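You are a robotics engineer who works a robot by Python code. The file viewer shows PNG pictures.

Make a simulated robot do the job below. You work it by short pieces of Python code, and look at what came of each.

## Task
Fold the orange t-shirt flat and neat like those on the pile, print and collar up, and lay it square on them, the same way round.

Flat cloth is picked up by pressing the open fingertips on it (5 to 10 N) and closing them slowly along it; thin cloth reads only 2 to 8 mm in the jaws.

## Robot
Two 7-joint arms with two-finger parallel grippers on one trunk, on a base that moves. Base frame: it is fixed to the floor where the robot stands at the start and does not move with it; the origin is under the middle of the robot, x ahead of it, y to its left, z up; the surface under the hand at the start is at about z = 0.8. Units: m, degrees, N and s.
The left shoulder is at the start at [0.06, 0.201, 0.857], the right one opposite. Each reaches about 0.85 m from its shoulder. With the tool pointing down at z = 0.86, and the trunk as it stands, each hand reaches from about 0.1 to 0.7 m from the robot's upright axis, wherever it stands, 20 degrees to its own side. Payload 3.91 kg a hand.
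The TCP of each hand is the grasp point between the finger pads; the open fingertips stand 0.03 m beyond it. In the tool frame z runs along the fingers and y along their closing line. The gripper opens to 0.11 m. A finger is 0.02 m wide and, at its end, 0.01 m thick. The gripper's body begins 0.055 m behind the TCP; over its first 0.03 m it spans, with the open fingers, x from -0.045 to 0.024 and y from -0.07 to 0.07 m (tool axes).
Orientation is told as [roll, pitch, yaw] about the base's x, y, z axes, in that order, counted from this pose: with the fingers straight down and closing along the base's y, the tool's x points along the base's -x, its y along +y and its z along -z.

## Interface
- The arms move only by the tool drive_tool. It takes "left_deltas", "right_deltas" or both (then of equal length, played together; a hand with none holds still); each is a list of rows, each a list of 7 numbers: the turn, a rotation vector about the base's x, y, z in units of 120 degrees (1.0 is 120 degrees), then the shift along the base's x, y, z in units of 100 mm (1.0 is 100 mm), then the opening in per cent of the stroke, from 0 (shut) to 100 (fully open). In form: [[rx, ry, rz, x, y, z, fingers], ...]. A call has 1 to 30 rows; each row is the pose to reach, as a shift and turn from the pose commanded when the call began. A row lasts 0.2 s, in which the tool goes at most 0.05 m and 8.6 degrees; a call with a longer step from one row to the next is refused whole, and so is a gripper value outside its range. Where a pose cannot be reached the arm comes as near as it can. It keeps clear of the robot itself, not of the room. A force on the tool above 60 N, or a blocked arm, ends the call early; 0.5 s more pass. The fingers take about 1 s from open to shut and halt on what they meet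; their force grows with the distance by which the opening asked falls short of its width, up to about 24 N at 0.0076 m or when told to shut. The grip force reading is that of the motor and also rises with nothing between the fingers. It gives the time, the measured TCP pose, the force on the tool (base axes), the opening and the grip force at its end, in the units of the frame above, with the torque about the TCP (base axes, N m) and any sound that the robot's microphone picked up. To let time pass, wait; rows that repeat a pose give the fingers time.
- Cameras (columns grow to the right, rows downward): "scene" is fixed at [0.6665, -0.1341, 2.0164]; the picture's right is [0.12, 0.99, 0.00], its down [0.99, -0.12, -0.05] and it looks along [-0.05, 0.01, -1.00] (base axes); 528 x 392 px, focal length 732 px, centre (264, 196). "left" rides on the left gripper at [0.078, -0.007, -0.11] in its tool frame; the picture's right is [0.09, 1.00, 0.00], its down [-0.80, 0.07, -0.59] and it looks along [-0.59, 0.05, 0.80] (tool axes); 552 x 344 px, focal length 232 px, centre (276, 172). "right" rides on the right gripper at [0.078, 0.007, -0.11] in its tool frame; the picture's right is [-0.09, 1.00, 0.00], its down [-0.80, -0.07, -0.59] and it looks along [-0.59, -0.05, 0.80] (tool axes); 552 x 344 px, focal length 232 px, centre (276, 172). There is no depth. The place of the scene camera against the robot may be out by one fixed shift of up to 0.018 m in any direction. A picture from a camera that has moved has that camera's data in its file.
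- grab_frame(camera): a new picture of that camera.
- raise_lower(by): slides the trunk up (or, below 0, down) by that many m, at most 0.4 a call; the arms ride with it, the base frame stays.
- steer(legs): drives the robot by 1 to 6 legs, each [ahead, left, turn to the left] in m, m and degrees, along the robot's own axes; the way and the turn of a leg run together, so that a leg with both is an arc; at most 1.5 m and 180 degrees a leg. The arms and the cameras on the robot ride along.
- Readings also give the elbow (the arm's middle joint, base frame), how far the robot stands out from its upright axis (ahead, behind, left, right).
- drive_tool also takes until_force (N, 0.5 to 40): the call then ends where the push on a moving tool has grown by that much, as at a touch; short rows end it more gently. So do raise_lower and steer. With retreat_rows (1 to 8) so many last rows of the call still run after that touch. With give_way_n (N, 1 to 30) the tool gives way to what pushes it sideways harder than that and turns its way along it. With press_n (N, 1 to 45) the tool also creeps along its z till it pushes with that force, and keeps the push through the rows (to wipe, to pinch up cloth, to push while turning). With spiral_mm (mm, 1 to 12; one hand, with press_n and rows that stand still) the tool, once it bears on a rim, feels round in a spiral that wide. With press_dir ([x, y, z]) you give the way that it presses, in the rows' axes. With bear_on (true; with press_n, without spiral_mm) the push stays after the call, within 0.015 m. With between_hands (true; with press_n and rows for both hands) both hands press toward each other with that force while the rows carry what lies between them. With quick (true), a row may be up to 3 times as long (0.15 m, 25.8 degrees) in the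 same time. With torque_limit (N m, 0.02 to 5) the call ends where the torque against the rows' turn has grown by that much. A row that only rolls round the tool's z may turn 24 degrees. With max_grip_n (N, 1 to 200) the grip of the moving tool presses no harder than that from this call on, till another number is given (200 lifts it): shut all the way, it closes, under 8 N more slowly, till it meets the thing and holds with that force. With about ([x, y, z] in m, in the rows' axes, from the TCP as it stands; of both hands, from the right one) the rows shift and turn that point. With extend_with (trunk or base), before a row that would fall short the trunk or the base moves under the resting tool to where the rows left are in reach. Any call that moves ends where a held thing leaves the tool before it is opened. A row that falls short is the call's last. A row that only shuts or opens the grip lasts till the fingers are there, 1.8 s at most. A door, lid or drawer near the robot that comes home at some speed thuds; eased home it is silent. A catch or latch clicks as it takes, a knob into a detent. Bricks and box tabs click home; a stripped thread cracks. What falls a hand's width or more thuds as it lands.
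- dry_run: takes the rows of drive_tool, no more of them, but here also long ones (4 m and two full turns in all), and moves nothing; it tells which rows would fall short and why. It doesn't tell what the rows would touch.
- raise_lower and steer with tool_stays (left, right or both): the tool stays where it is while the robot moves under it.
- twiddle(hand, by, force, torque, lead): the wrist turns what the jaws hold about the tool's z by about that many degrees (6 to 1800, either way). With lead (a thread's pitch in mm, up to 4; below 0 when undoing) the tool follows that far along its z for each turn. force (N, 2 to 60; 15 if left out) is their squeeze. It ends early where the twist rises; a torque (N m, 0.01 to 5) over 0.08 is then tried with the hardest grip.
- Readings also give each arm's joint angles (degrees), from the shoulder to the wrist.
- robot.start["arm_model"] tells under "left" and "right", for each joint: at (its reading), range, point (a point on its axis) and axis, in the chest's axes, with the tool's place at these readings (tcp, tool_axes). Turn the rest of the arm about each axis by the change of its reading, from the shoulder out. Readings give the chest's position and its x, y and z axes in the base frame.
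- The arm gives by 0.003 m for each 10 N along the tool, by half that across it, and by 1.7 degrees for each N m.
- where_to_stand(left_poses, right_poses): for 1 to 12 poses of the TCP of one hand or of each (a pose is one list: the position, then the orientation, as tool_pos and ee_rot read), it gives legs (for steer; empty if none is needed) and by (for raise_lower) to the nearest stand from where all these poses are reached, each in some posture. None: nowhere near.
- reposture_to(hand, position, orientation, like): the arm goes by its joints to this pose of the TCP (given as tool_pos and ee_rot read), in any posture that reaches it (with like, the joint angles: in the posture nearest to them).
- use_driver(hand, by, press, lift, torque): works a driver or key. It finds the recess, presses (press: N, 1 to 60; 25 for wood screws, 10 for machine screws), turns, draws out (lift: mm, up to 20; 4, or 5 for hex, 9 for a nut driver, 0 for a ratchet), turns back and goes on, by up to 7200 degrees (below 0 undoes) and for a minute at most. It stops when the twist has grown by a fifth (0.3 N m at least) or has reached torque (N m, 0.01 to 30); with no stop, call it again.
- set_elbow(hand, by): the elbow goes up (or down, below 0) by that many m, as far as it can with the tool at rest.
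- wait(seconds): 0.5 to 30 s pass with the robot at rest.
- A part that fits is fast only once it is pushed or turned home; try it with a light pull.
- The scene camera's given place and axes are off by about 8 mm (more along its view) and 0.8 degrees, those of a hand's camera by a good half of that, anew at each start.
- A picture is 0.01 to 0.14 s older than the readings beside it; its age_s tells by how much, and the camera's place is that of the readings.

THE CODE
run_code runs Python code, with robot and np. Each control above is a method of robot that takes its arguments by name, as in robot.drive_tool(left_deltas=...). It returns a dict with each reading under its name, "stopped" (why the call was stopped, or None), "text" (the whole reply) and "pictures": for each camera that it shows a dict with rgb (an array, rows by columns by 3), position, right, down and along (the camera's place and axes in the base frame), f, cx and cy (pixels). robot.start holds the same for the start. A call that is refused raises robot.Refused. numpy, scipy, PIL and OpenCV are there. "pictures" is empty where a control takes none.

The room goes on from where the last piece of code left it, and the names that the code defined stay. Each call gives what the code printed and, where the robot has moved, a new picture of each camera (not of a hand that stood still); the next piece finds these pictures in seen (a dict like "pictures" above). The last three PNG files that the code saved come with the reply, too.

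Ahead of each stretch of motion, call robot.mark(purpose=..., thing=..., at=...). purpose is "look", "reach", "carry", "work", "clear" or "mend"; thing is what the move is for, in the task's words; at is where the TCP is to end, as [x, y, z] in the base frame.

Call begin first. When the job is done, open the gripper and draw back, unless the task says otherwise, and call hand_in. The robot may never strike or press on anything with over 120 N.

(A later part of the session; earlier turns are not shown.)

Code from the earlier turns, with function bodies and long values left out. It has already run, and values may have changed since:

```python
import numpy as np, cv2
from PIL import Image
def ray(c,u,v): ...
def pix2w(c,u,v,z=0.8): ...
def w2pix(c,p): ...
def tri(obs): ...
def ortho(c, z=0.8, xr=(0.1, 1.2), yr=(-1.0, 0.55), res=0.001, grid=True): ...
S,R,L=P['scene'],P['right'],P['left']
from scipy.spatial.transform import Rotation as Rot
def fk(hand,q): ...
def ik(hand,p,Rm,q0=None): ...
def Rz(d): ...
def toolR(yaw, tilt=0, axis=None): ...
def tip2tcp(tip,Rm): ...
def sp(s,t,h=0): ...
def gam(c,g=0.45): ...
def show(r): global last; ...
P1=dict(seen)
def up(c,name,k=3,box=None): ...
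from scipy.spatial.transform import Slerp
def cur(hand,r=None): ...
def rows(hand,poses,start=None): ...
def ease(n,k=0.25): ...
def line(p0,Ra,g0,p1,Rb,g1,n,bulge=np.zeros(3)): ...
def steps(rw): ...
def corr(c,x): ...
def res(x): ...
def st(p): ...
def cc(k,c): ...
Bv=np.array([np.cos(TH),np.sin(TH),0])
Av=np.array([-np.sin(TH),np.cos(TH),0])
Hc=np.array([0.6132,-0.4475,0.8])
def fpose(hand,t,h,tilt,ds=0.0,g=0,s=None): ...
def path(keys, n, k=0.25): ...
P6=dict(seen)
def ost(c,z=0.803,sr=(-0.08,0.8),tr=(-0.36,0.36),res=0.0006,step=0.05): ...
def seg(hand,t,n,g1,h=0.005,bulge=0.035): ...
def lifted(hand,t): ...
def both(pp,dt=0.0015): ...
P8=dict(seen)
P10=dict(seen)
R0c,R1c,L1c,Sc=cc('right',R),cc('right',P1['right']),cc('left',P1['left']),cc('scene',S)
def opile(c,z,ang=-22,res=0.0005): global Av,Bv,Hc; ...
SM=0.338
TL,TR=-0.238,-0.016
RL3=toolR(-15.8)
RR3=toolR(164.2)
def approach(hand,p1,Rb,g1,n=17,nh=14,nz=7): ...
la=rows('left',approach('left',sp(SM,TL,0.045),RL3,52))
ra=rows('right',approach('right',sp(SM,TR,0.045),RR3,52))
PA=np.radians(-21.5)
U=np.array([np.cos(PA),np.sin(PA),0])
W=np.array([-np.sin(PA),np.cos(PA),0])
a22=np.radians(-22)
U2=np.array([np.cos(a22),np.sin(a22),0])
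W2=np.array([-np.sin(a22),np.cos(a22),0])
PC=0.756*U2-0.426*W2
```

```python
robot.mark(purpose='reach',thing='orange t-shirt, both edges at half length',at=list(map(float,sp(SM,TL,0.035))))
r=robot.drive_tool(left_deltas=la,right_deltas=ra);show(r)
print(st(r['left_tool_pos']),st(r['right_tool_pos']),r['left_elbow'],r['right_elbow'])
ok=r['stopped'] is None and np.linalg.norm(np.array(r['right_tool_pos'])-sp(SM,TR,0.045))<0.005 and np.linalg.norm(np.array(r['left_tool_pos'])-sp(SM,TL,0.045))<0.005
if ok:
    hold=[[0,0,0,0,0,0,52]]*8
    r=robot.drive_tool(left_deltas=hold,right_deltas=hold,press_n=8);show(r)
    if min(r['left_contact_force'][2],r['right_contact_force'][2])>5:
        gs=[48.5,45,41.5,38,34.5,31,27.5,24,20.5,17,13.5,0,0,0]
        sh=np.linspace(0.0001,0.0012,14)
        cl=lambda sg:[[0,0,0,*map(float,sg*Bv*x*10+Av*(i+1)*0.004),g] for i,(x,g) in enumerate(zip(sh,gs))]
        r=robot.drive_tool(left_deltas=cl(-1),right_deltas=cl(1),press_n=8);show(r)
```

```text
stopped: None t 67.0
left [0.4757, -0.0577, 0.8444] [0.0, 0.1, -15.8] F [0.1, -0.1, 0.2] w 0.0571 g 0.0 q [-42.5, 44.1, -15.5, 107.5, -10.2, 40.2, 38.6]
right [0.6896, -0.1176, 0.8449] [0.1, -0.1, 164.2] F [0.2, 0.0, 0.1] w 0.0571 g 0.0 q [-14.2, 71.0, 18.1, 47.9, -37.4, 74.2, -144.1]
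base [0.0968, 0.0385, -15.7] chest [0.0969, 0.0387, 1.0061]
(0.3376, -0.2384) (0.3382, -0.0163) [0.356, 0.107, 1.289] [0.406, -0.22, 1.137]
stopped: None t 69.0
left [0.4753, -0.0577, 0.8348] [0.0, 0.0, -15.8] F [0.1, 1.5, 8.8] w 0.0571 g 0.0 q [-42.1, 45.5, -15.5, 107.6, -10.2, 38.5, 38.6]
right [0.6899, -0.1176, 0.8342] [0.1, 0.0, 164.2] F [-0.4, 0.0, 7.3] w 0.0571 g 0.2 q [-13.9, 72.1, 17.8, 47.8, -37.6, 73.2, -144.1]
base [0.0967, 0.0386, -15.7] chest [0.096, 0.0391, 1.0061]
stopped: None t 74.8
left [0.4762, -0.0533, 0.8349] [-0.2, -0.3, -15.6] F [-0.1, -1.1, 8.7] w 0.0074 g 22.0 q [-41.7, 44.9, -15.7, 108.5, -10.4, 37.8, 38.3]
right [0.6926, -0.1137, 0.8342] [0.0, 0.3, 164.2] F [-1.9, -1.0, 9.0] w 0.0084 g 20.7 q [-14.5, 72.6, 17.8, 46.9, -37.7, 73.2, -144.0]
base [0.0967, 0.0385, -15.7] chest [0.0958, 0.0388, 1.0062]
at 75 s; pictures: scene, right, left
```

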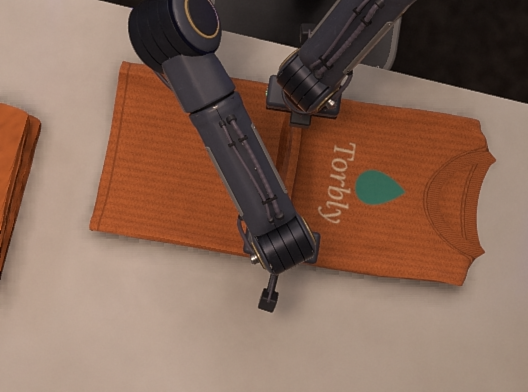

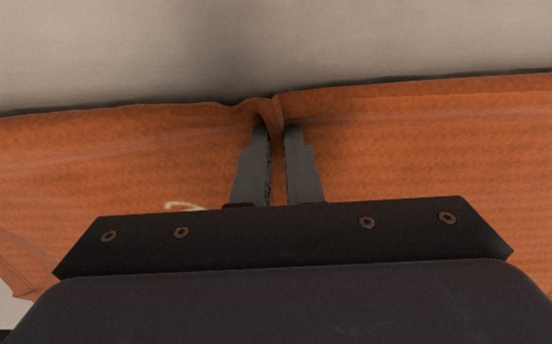

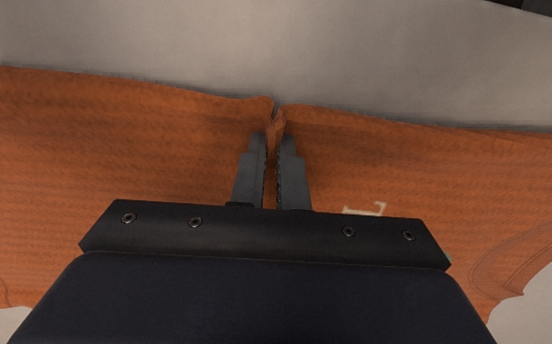

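```python
P11=dict(seen)
up(P11['right'],'a.png',7,(170,70,390,200));up(P11['left'],'b.png',7,(170,70,390,200));Image.fromarray(ost(cc('scene',P11['scene']),z=0.81,tr=(-0.36,0.1))).save('c.png')
print(st(last['left_tool_pos']),st(last['right_tool_pos']))
```

```text
(0.342, -0.2392) (0.3428, -0.0145)
at 75 s; pictures: a.png, b.png, c.png
```

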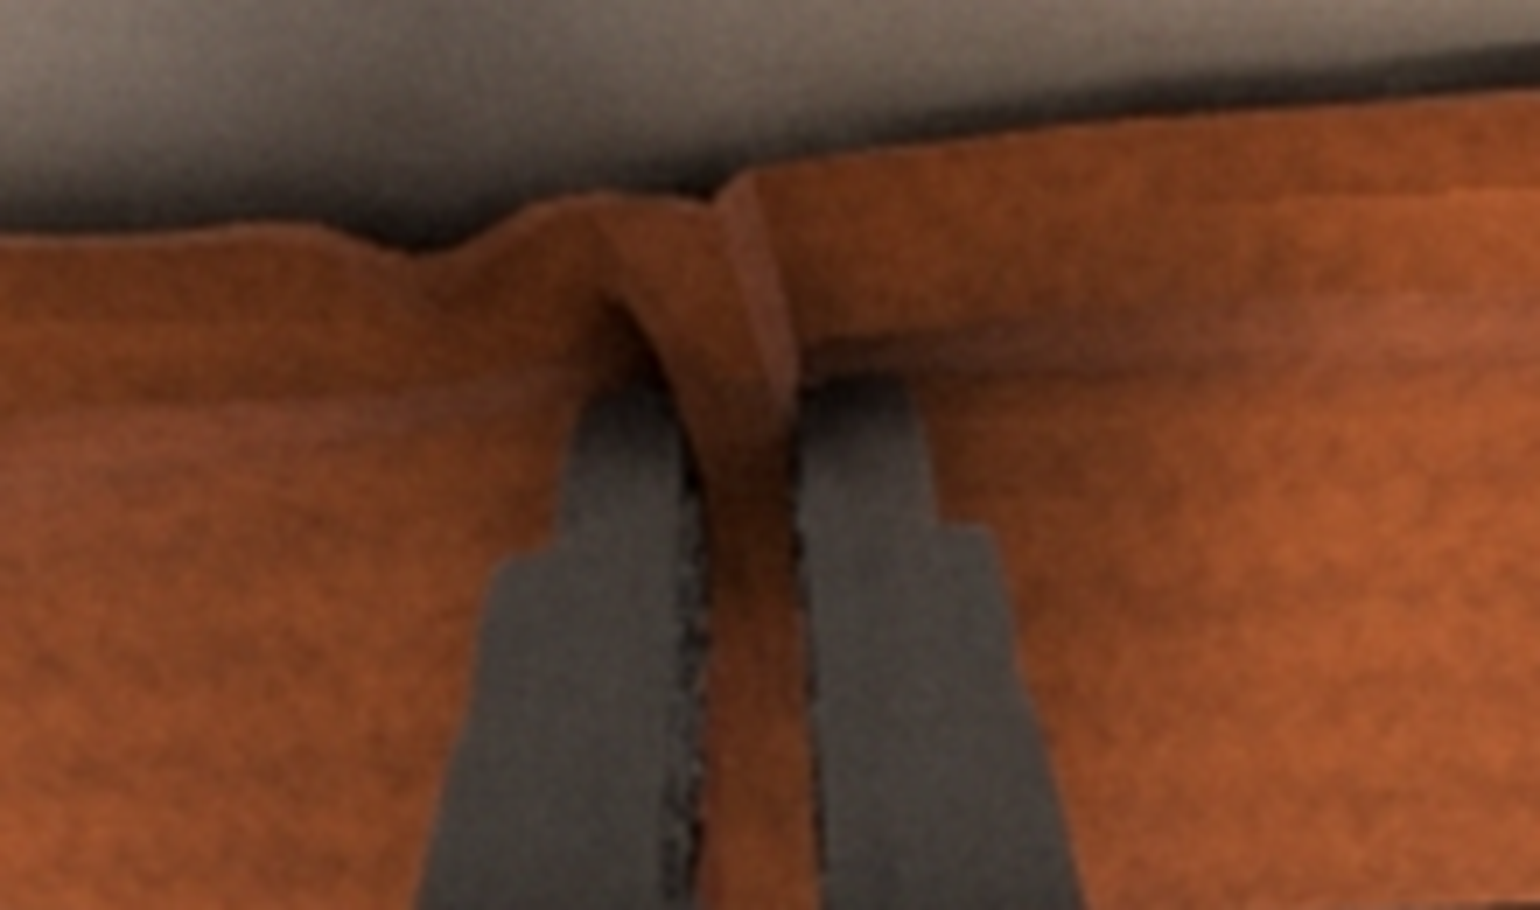

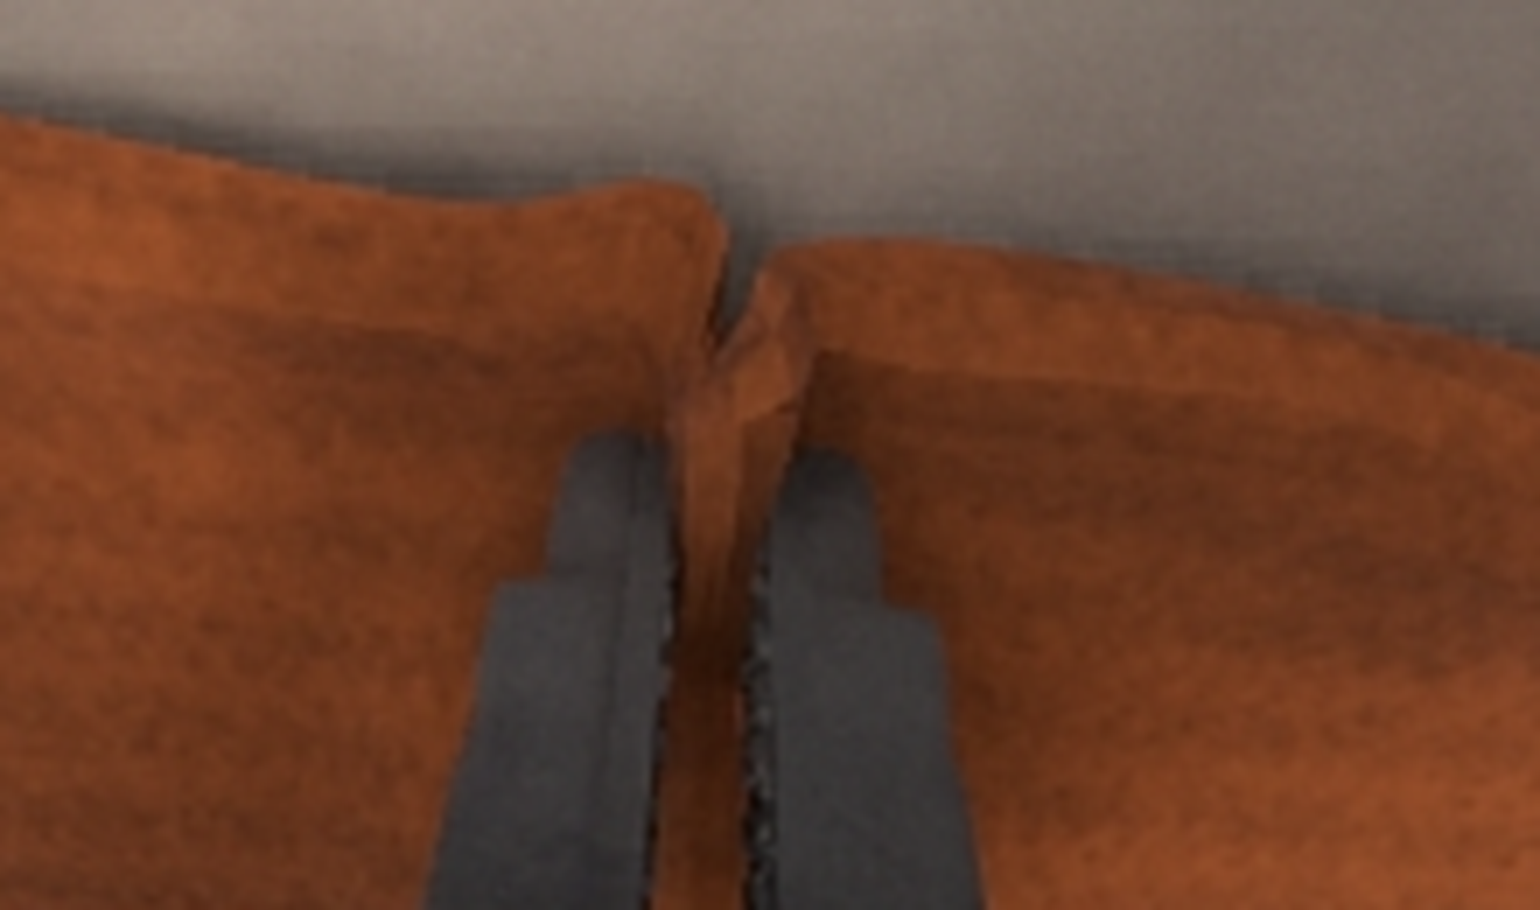

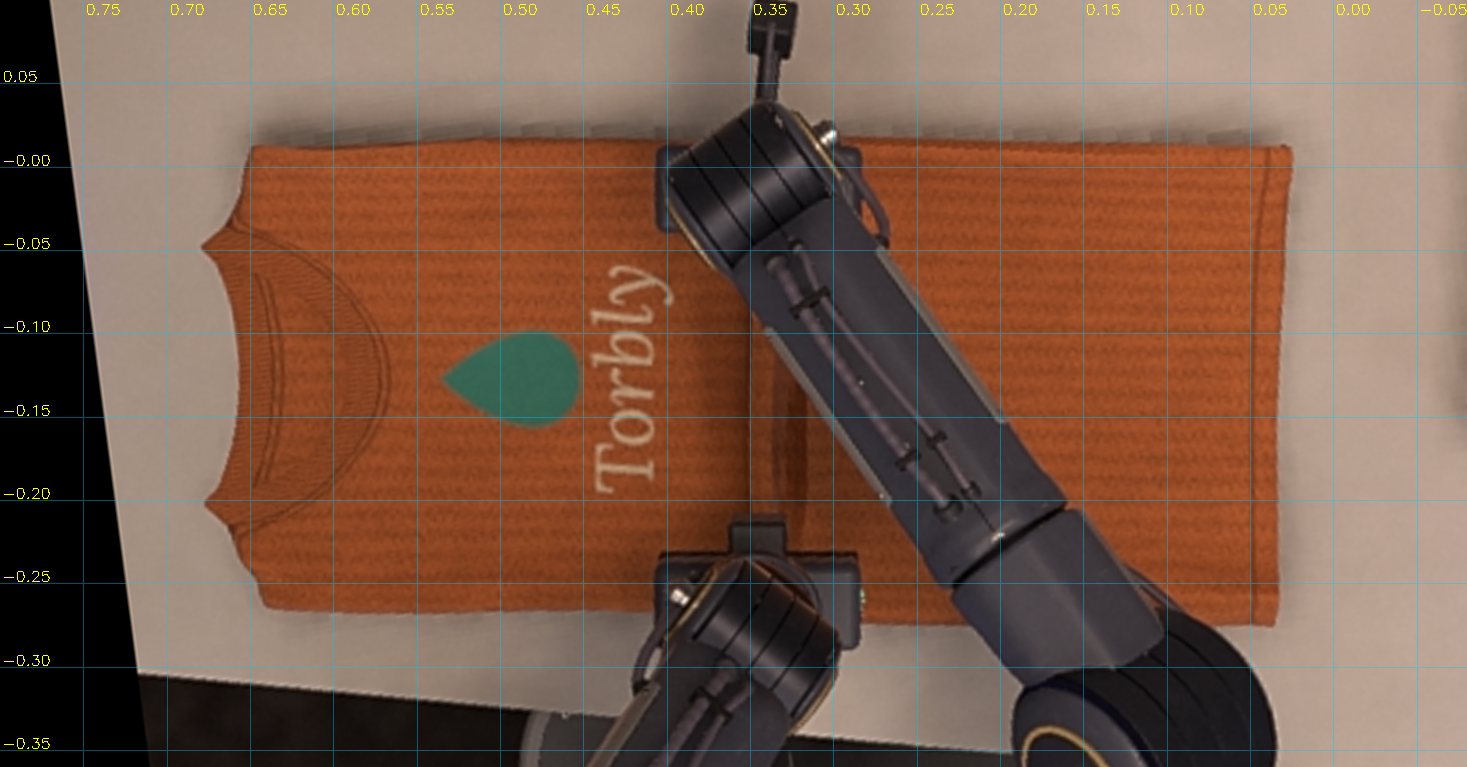

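```python
robot.mark(purpose='work',thing='orange t-shirt: lift at half length so that it folds in two',at=list(map(float,sp(0.342,-0.239,0.40))))
r=robot.raise_lower(by=0.13);show(r)
```

```text
stopped: None t 77.0
left [0.4763, -0.0518, 0.9606] [0.0, 0.0, -15.6] F [0.3, 0.1, -0.3] w 0.007 g 20.6 q [-41.5, 45.4, -15.6, 108.8, -10.7, 37.3, 38.7]
right [0.6929, -0.1126, 0.9592] [0.1, 0.0, 164.3] F [-0.5, 0.2, -0.3] w 0.0079 g 19.8 q [-14.5, 73.0, 17.6, 47.1, -37.5, 72.9, -143.9]
base [0.0968, 0.0385, -15.7] chest [0.0974, 0.0386, 1.1366]
at 77 s; pictures: scene, right, left
```

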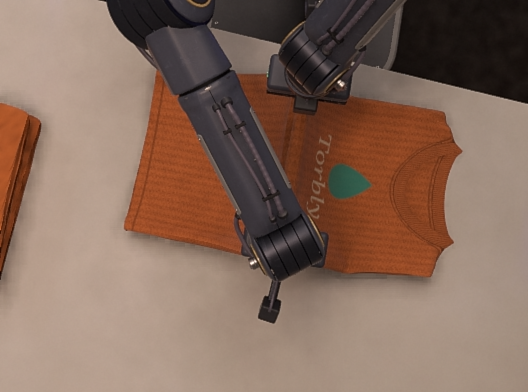

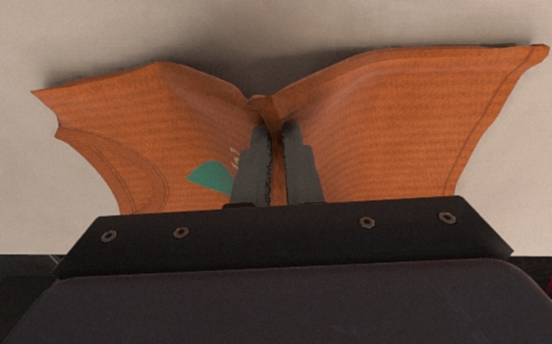

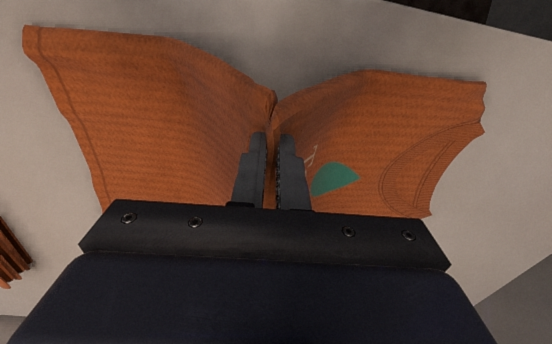

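```python
def pair(c,yaw,tilt,half=0.1135):
    # c: midpoint of the fingertips; yaw: direction from the hem half to the collar half (deg)
    a=np.radians(yaw);u=np.array([np.cos(a),np.sin(a),0]);w=np.array([-np.sin(a),np.cos(a),0])
    Rl=toolR(yaw-90,tilt,u);Rr=toolR(yaw+90,tilt,u)
    return (tip2tcp(c+half*w,Rl),Rl),(tip2tcp(c-half*w,Rr),Rr)
def prow(seq):
    Ls=[];Rs=[]
    for c,yaw,tilt,g,*h in seq:
        l,r_=pair(np.asarray(c),yaw,tilt,*h);Ls.append((*l,g));Rs.append((*r_,g))
    return dict(left_deltas=rows('left',Ls),right_deltas=rows('right',Rs))
c0=(cur('left')[0]+cur('right')[0])/2-[0,0,0.03];print(c0,np.linalg.norm(cur('left')[0]-cur('right')[0]))
seq=[(c0+np.array([0,0,1.175-c0[2]])*e,74.2,0,0,0.1128+0.0007*min(1,3*e)) for e in ease(14)]
a=prow(seq);print(np.round(a['left_deltas'][0],3),np.round(a['right_deltas'][0],3),steps(a['left_deltas']));d=robot.dry_run(**a)['text'];print(d)
if 'every row' in d:
    r=robot.drive_tool(**a);show(r)
```

```text
[ 0.5846 -0.0822  0.9299] 0.22497590982147397
[ 0.     0.    -0.002 -0.003  0.003  0.038  0.   ] [ 0.001 -0.    -0.001  0.003 -0.003  0.052  0.   ] (np.float64(0.0225), np.float64(0.2))
right hand would fall short: row 13, 14 (row 13: joint 4 at its end (1 is at the shoulder); short by 0.011 m and 0.0 degrees; no clear posture reaches the last pose from here; it does with the base 0.1 m ahead and 0.0 to the left; it does with the tool turned by [15.0, -26.0, 0.0] degrees about the base axes; with extend_with the robot looks for a place from which the rows are in reach)
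at 77 s; pictures: scene
```

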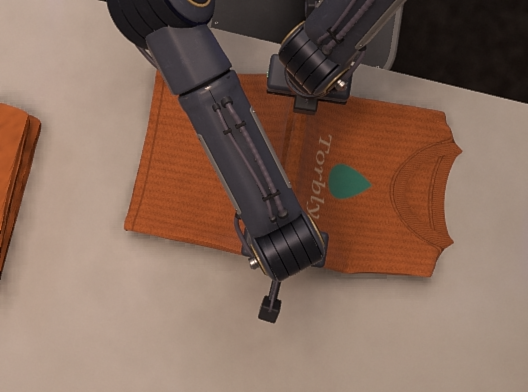

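```python
seq=[(c0+np.array([0,0,1.175-c0[2]])*e-Av*0.08*e**1.5-Bv*0.015*e**3,74.2,0,0,0.1128+0.0007*min(1,3*e)) for e in ease(14)]
a=prow(seq);print(steps(a['left_deltas']));d=robot.dry_run(**a)['text'];print(d)
if 'every row' in d:
    r=robot.drive_tool(**a);show(r)
```

```text
(np.float64(0.0247), np.float64(0.2))
every row is in reach
stopped: None t 80.5
left [0.4389, -0.1245, 1.2058] [0.0, 0.1, -15.7] F [0.4, -0.2, -0.6] w 0.007 g 20.8 q [-55.4, 32.0, -11.8, 81.1, -8.0, 81.8, 46.8]
right [0.6573, -0.1859, 1.2056] [0.0, 0.0, 164.3] F [-0.3, 0.2, -0.8] w 0.0079 g 20.0 q [-16.8, 54.5, 19.6, 34.2, -34.0, 101.7, -154.8]
base [0.0968, 0.0385, -15.7] chest [0.0969, 0.0384, 1.1365]
at 81 s; pictures: scene, right, left
```

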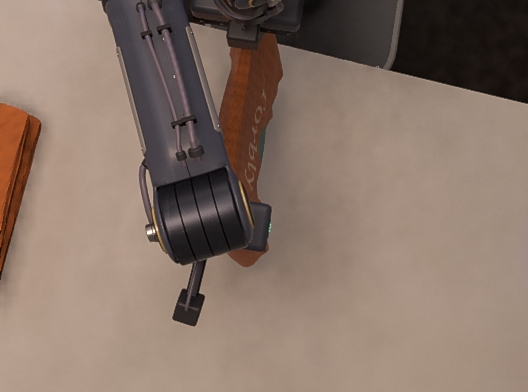

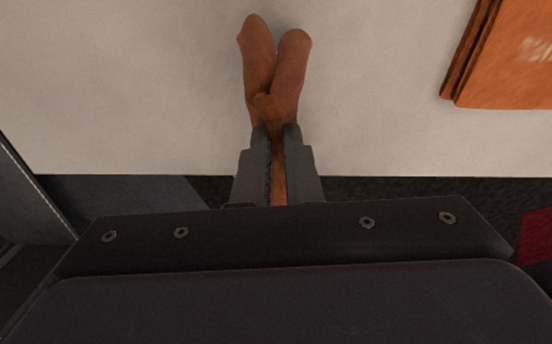

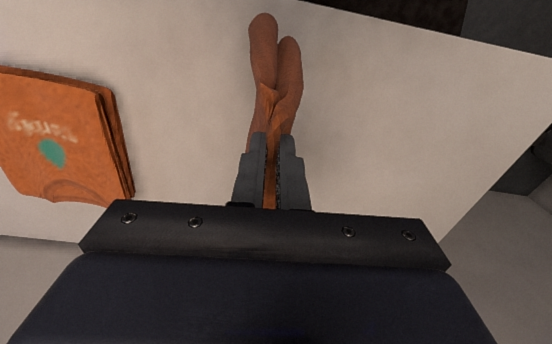

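```python
P12=dict(seen)
def upg(c,name,k,box,g=0.55):
    a=gam(c['rgb'][box[1]:box[3],box[0]:box[2]],g);Image.fromarray(a).resize((a.shape[1]*k,a.shape[0]*k),Image.LANCZOS).save(name)
upg(P12['right'],'a.png',3,(0,0,552,344));upg(P12['left'],'b.png',3,(0,0,552,344));upg(P8['left'],'c.png',3,(0,0,552,344))
c=cc('right',P12['right'])
for z in (0,0.3,0.6):
    print(z,[ (np.round(pix2w(c,u,v,z)@U,2),np.round(pix2w(c,u,v,z)@W,2)) for u,v in [(524,212),(519,250),(551,208),(551,268)]])
print('base',np.array([0.0968,0.0385,0])@U,np.array([0.0968,0.0385,0])@W)
```

```text
0 [(np.float64(-0.6), np.float64(-1.97)), (np.float64(-1.11), np.float64(-2.26)), (np.float64(-0.55), np.float64(-2.16)), (np.float64(-1.41), np.float64(-2.79))]
0.3 [(np.float64(-0.29), np.float64(-1.5)), (np.float64(-0.68), np.float64(-1.73)), (np.float64(-0.25), np.float64(-1.65)), (np.float64(-0.91), np.float64(-2.14))]
0.6 [(np.float64(0.02), np.float64(-1.04)), (np.float64(-0.26), np.float64(-1.2)), (np.float64(0.05), np.float64(-1.14)), (np.float64(-0.42), np.float64(-1.48))]
base 0.07595412335177452 0.07129839511421993
at 81 s; pictures: a.png, b.png, c.png
```

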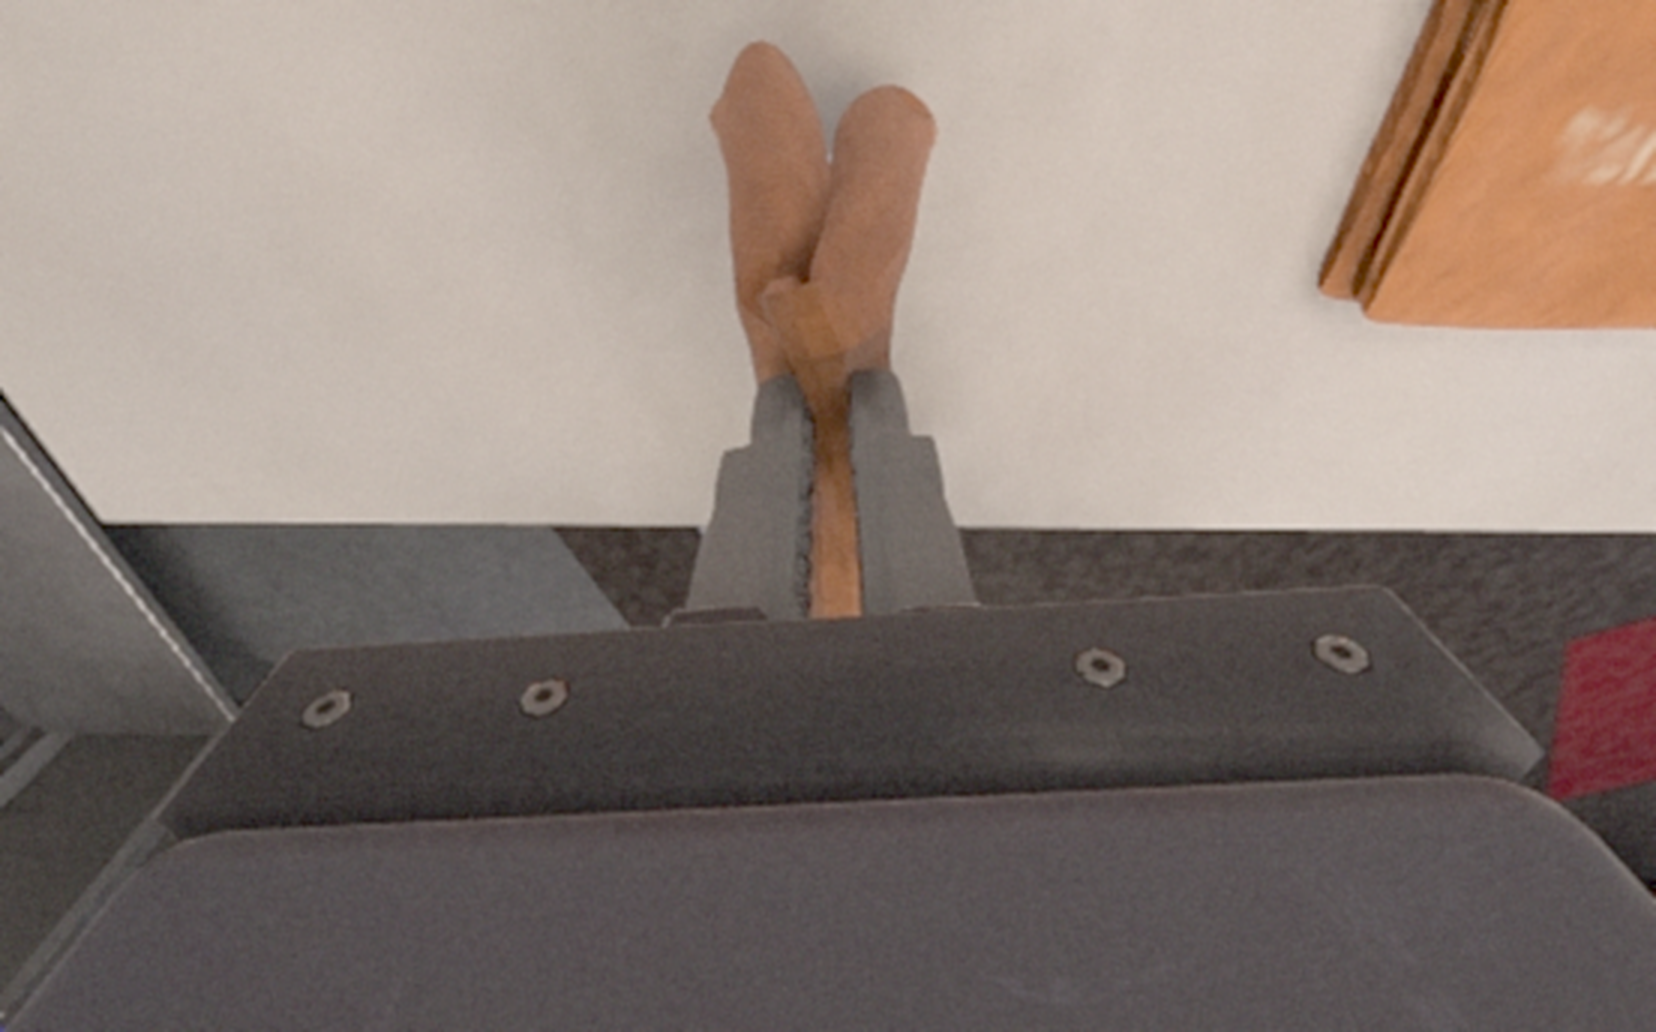

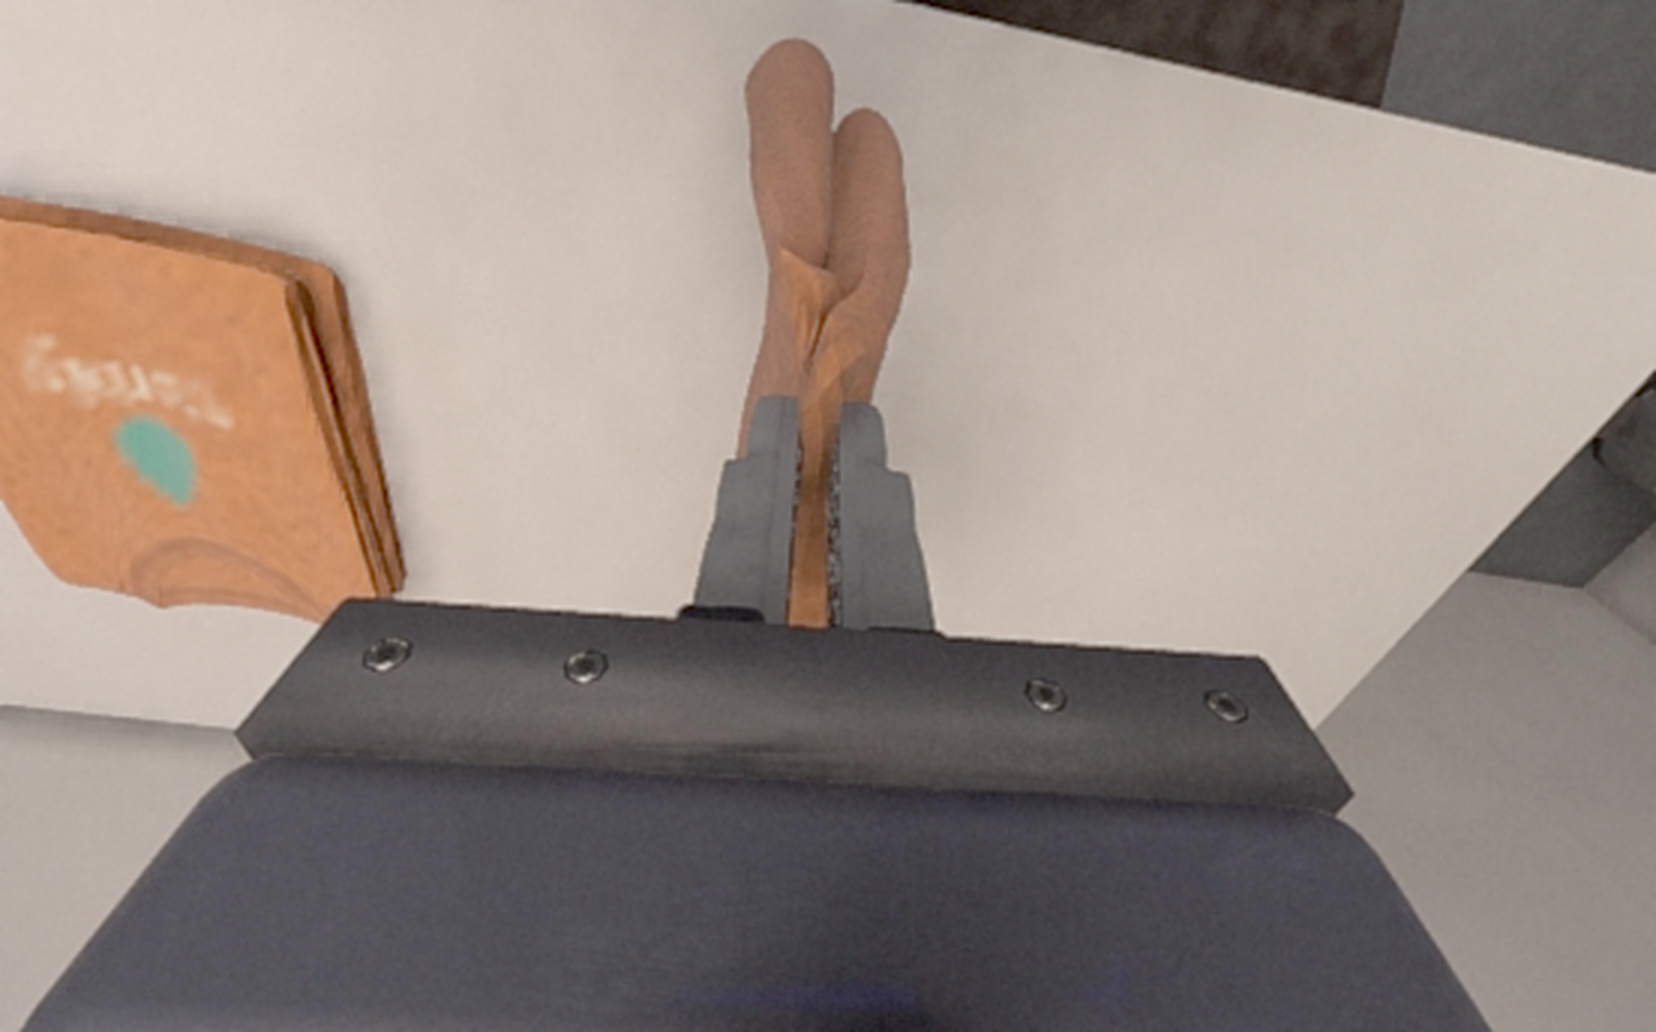

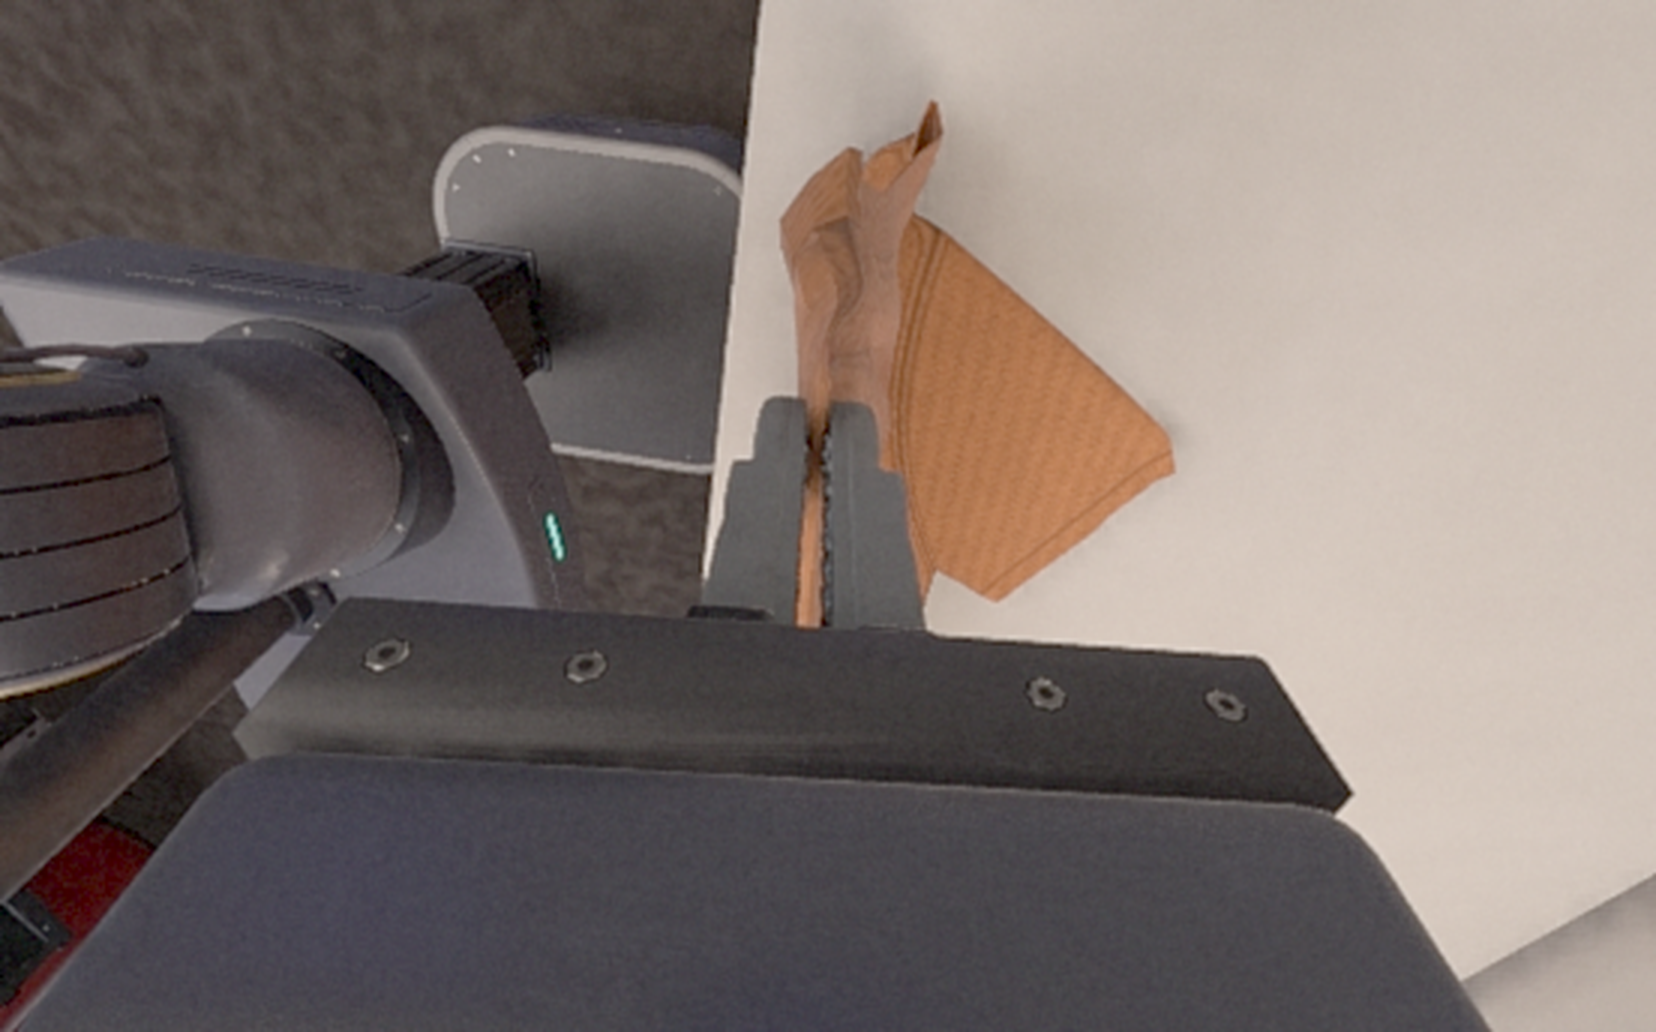

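```python
L12,R12=cc('left',P12['left']),cc('right',P12['right'])
print('leaf tip',tri([(R0c,313/3,530/3),(R1c,543/3,617/3),(L12,184/3,505/3)]))
print('T mark',tri([(R0c,403/3,432/3),(R1c,603/3,508/3),(L12,222/3,419/3),(R12,1585/3,122/3)]))
print('collar R',tri([(R0c,243/3,645/3),(L12,160/3,607/3)]))
Image.fromarray(np.hstack([opile(L12,0.847,-21.5),opile(R12,0.847,-21.5)])).save('a.png')
Image.fromarray(np.hstack([opile(R0c,0.847,-21.5),opile(R1c,0.847,-21.5)])).save('b.png')
def mid():
    (pl,Rl),(pr,Rr)=cur('left'),cur('right');return (pl+0.03*Rl[:,2]+pr+0.03*Rr[:,2])/2
c1=mid();bx=np.array([*last['robot x, y, heading'][:2],0]);hd=last['robot x, y, heading'][2]
c2=bx+Rz(hd)@np.array([0.83,0,0])+[0,0,1.21]
seq=[(c1+(c2-c1)*np.array([e**1.4,e**1.4,e]),74.2+(hd-74.2)*min(1,e*1.08),57*e**1.25,0) for e in ease(26)]
a=prow(seq);print(steps(a['left_deltas']),steps(a['right_deltas']));d=robot.dry_run(**a)['text'];print(d)
```

```text
leaf tip (array([ 0.59441484, -0.70744979,  0.83667103]), [array([ 0.8, -0. ]), array([-0.2, -0.5]), array([-0.4,  0.5])])
T mark (array([ 0.51966573, -0.60447817,  0.85128764]), [array([ 0.6, -0.5]), array([1. , 0.3]), array([-1.7, -0.4]), array([ 0.3, -0.8])])
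collar R (array([ 0.69822861, -0.82300906,  0.83163742]), [array([ 0.6, -0.6]), array([-0.4,  0.4])])
(np.float64(0.0312), np.float64(5.95)) (np.float64(0.0131), np.float64(5.95))
every row is in reach
at 82 s; pictures: scene, a.png, b.png
```

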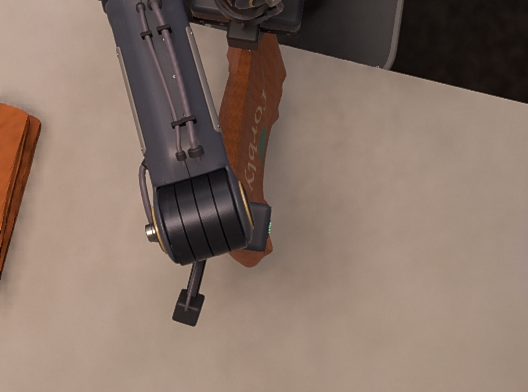

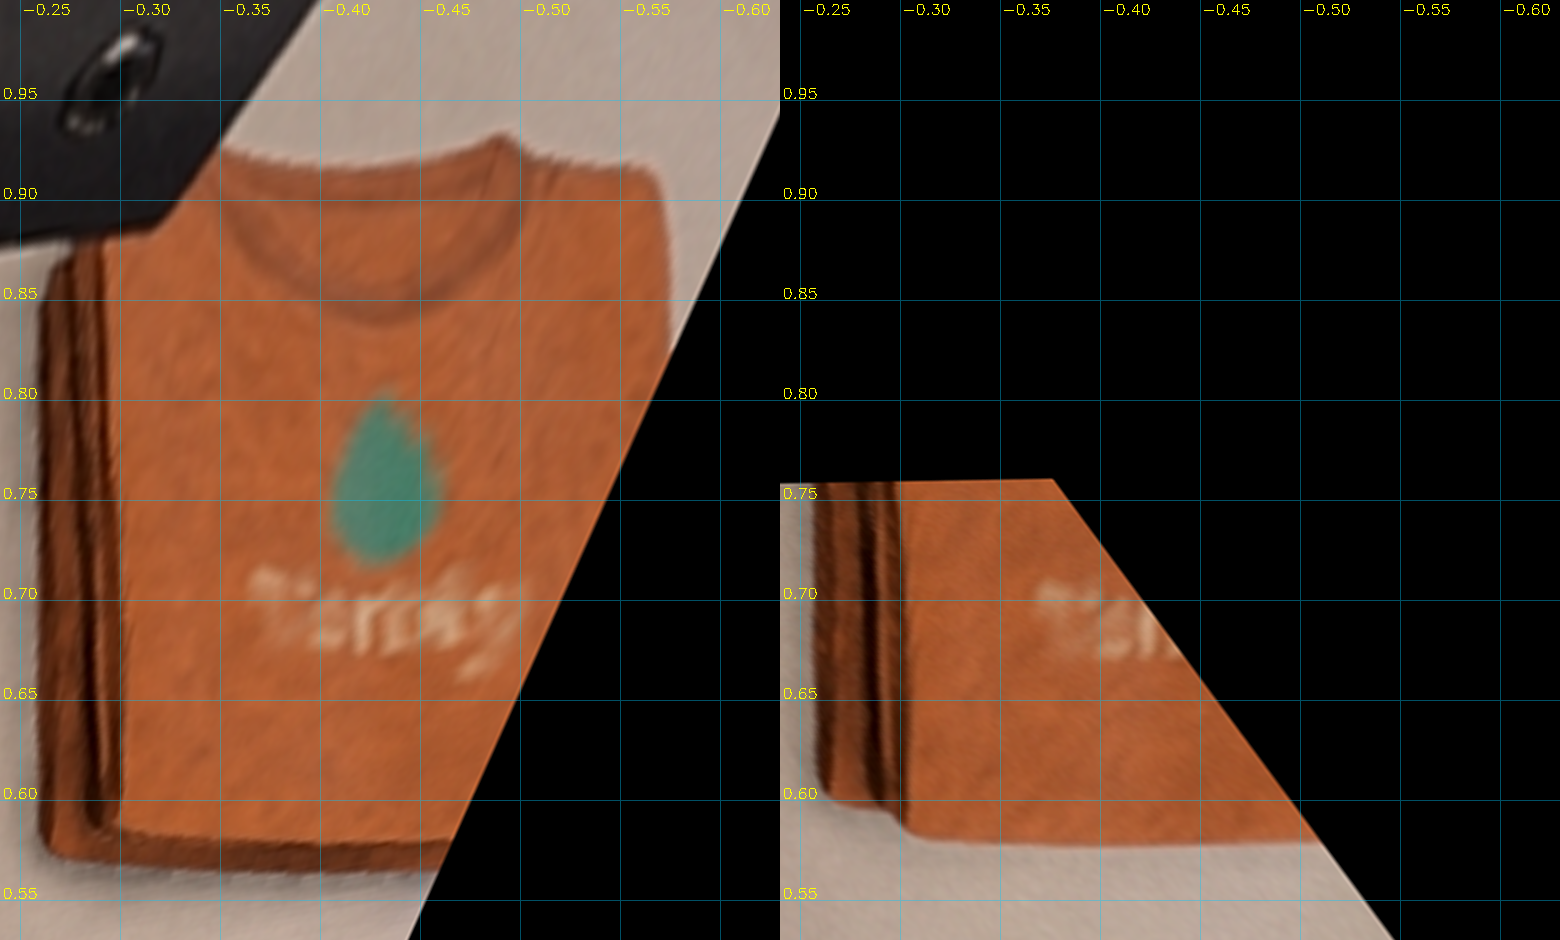

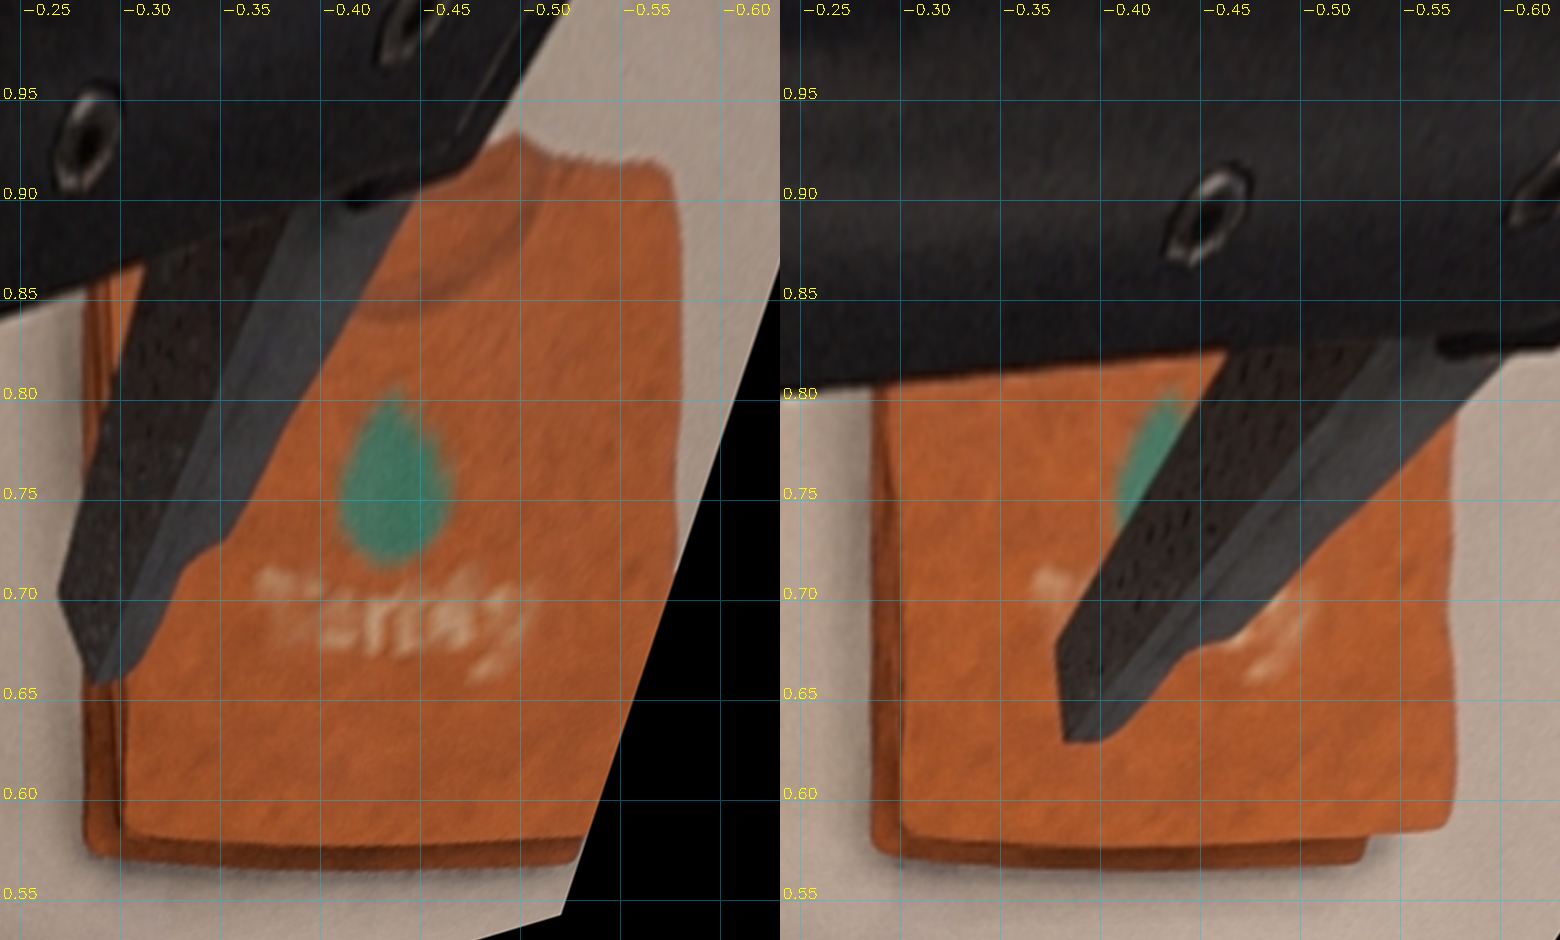

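```python
QT=-0.433
robot.mark(purpose='carry',thing='orange t-shirt, to the pile',at=list(map(float,pair(0.96*U+QT*W+[0,0,1.21],-21.3,57)[0][0])))
r=robot.drive_tool(**a);show(r)
if r['stopped'] is None and min(r['left_grip_width'],r['right_grip_width'])>0.004:
    bx=np.array([*r['robot x, y, heading'][:2],0]);hd=r['robot x, y, heading'][2]
    th=-21.3-hd;dl=Rz(-(hd+th/2))@(0.13*U+QT*W-bx);print(dl,th)
    r=robot.steer(legs=[[float(dl[0]),float(dl[1]),float(th)]]);show(r)
m=mid();print(m@U,m@W,m[2])
```

```text
stopped: None t 87.6
left [0.9027, -0.0704, 1.2262] [57.1, 0.2, -105.8] F [-0.4, 0.0, -0.6] w 0.0067 g 20.1 q [-15.0, 56.1, -0.1, 39.0, -42.1, 36.1, -62.8]
right [0.8409, -0.2887, 1.2261] [-57.1, -0.2, 74.2] F [-0.1, 0.2, -1.1] w 0.0072 g 17.8 q [-16.0, 56.0, -3.4, 39.3, -38.5, 35.4, -63.6]
base [0.0968, 0.0385, -15.7] chest [0.098, 0.0384, 1.1365]
[ 0.02757887 -0.50643581  0.        ] -5.600000000000001
stopped: None t 91.0
left [0.7536, -0.6386, 1.226] [57.1, 0.2, -111.2] F [-0.5, 0.2, -0.7] w 0.0067 g 20.1 q [-14.9, 56.1, -0.1, 39.0, -42.0, 36.2, -62.8]
right [0.6712, -0.8502, 1.2258] [-57.1, -0.1, 68.8] F [-0.2, 0.1, -0.8] w 0.0072 g 17.9 q [-16.0, 56.0, -3.4, 39.3, -38.5, 35.4, -63.6]
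base [-0.0408, -0.4553, -21.3] chest [-0.0373, -0.4541, 1.1365]
0.9608410158907745 -0.43133281693836384 1.2096048285490761
at 91 s; pictures: scene, right, left
```

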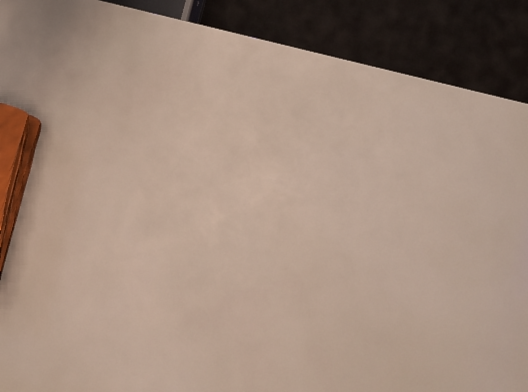

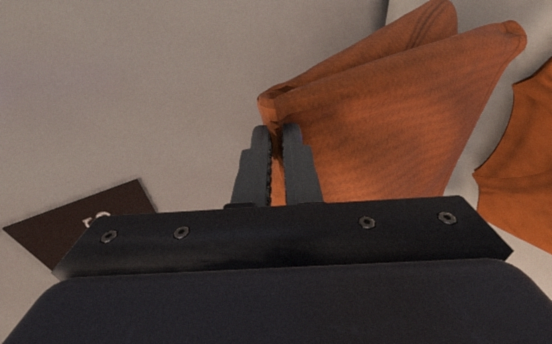

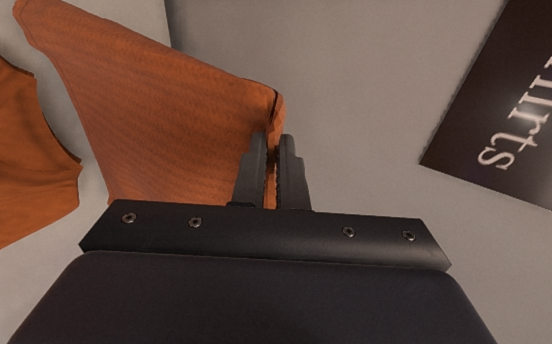

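```python
P13=dict(seen)
L13,R13=cc('left',P13['left']),cc('right',P13['right'])
def draw(c,name,k=3,pts=()):
    im=np.array(Image.fromarray(gam(c['rgb'],0.8)).resize((c['rgb'].shape[1]*k,c['rgb'].shape[0]*k),Image.LANCZOS))
    for poly,col in pts:
        uv=[np.array(w2pix(c,p*U+q*W+[0,0,z])[:2])*k for p,q,z in poly]
        for i in range(len(uv)-1): cv2.line(im,tuple(map(int,uv[i])),tuple(map(int,uv[i+1])),col,1)
    Image.fromarray(im).save(name)
pile=([(0.58,-0.298,0.847),(0.912,-0.292,0.847),(0.915,-0.576,0.847),(0.58,-0.576,0.847),(0.58,-0.298,0.847)],(0,255,255))
def hang(p0,z1): return ([(p0,-0.29,1.21),(p0,-0.29,z1),(p0,-0.575,z1),(p0,-0.575,1.21)],(0,255,0))
draw(R13,'a.png',pts=[pile,hang(0.96,0.90)]);draw(L13,'b.png',pts=[pile,hang(0.96,0.90)])
```

```text
at 91 s; pictures: a.png, b.png
```

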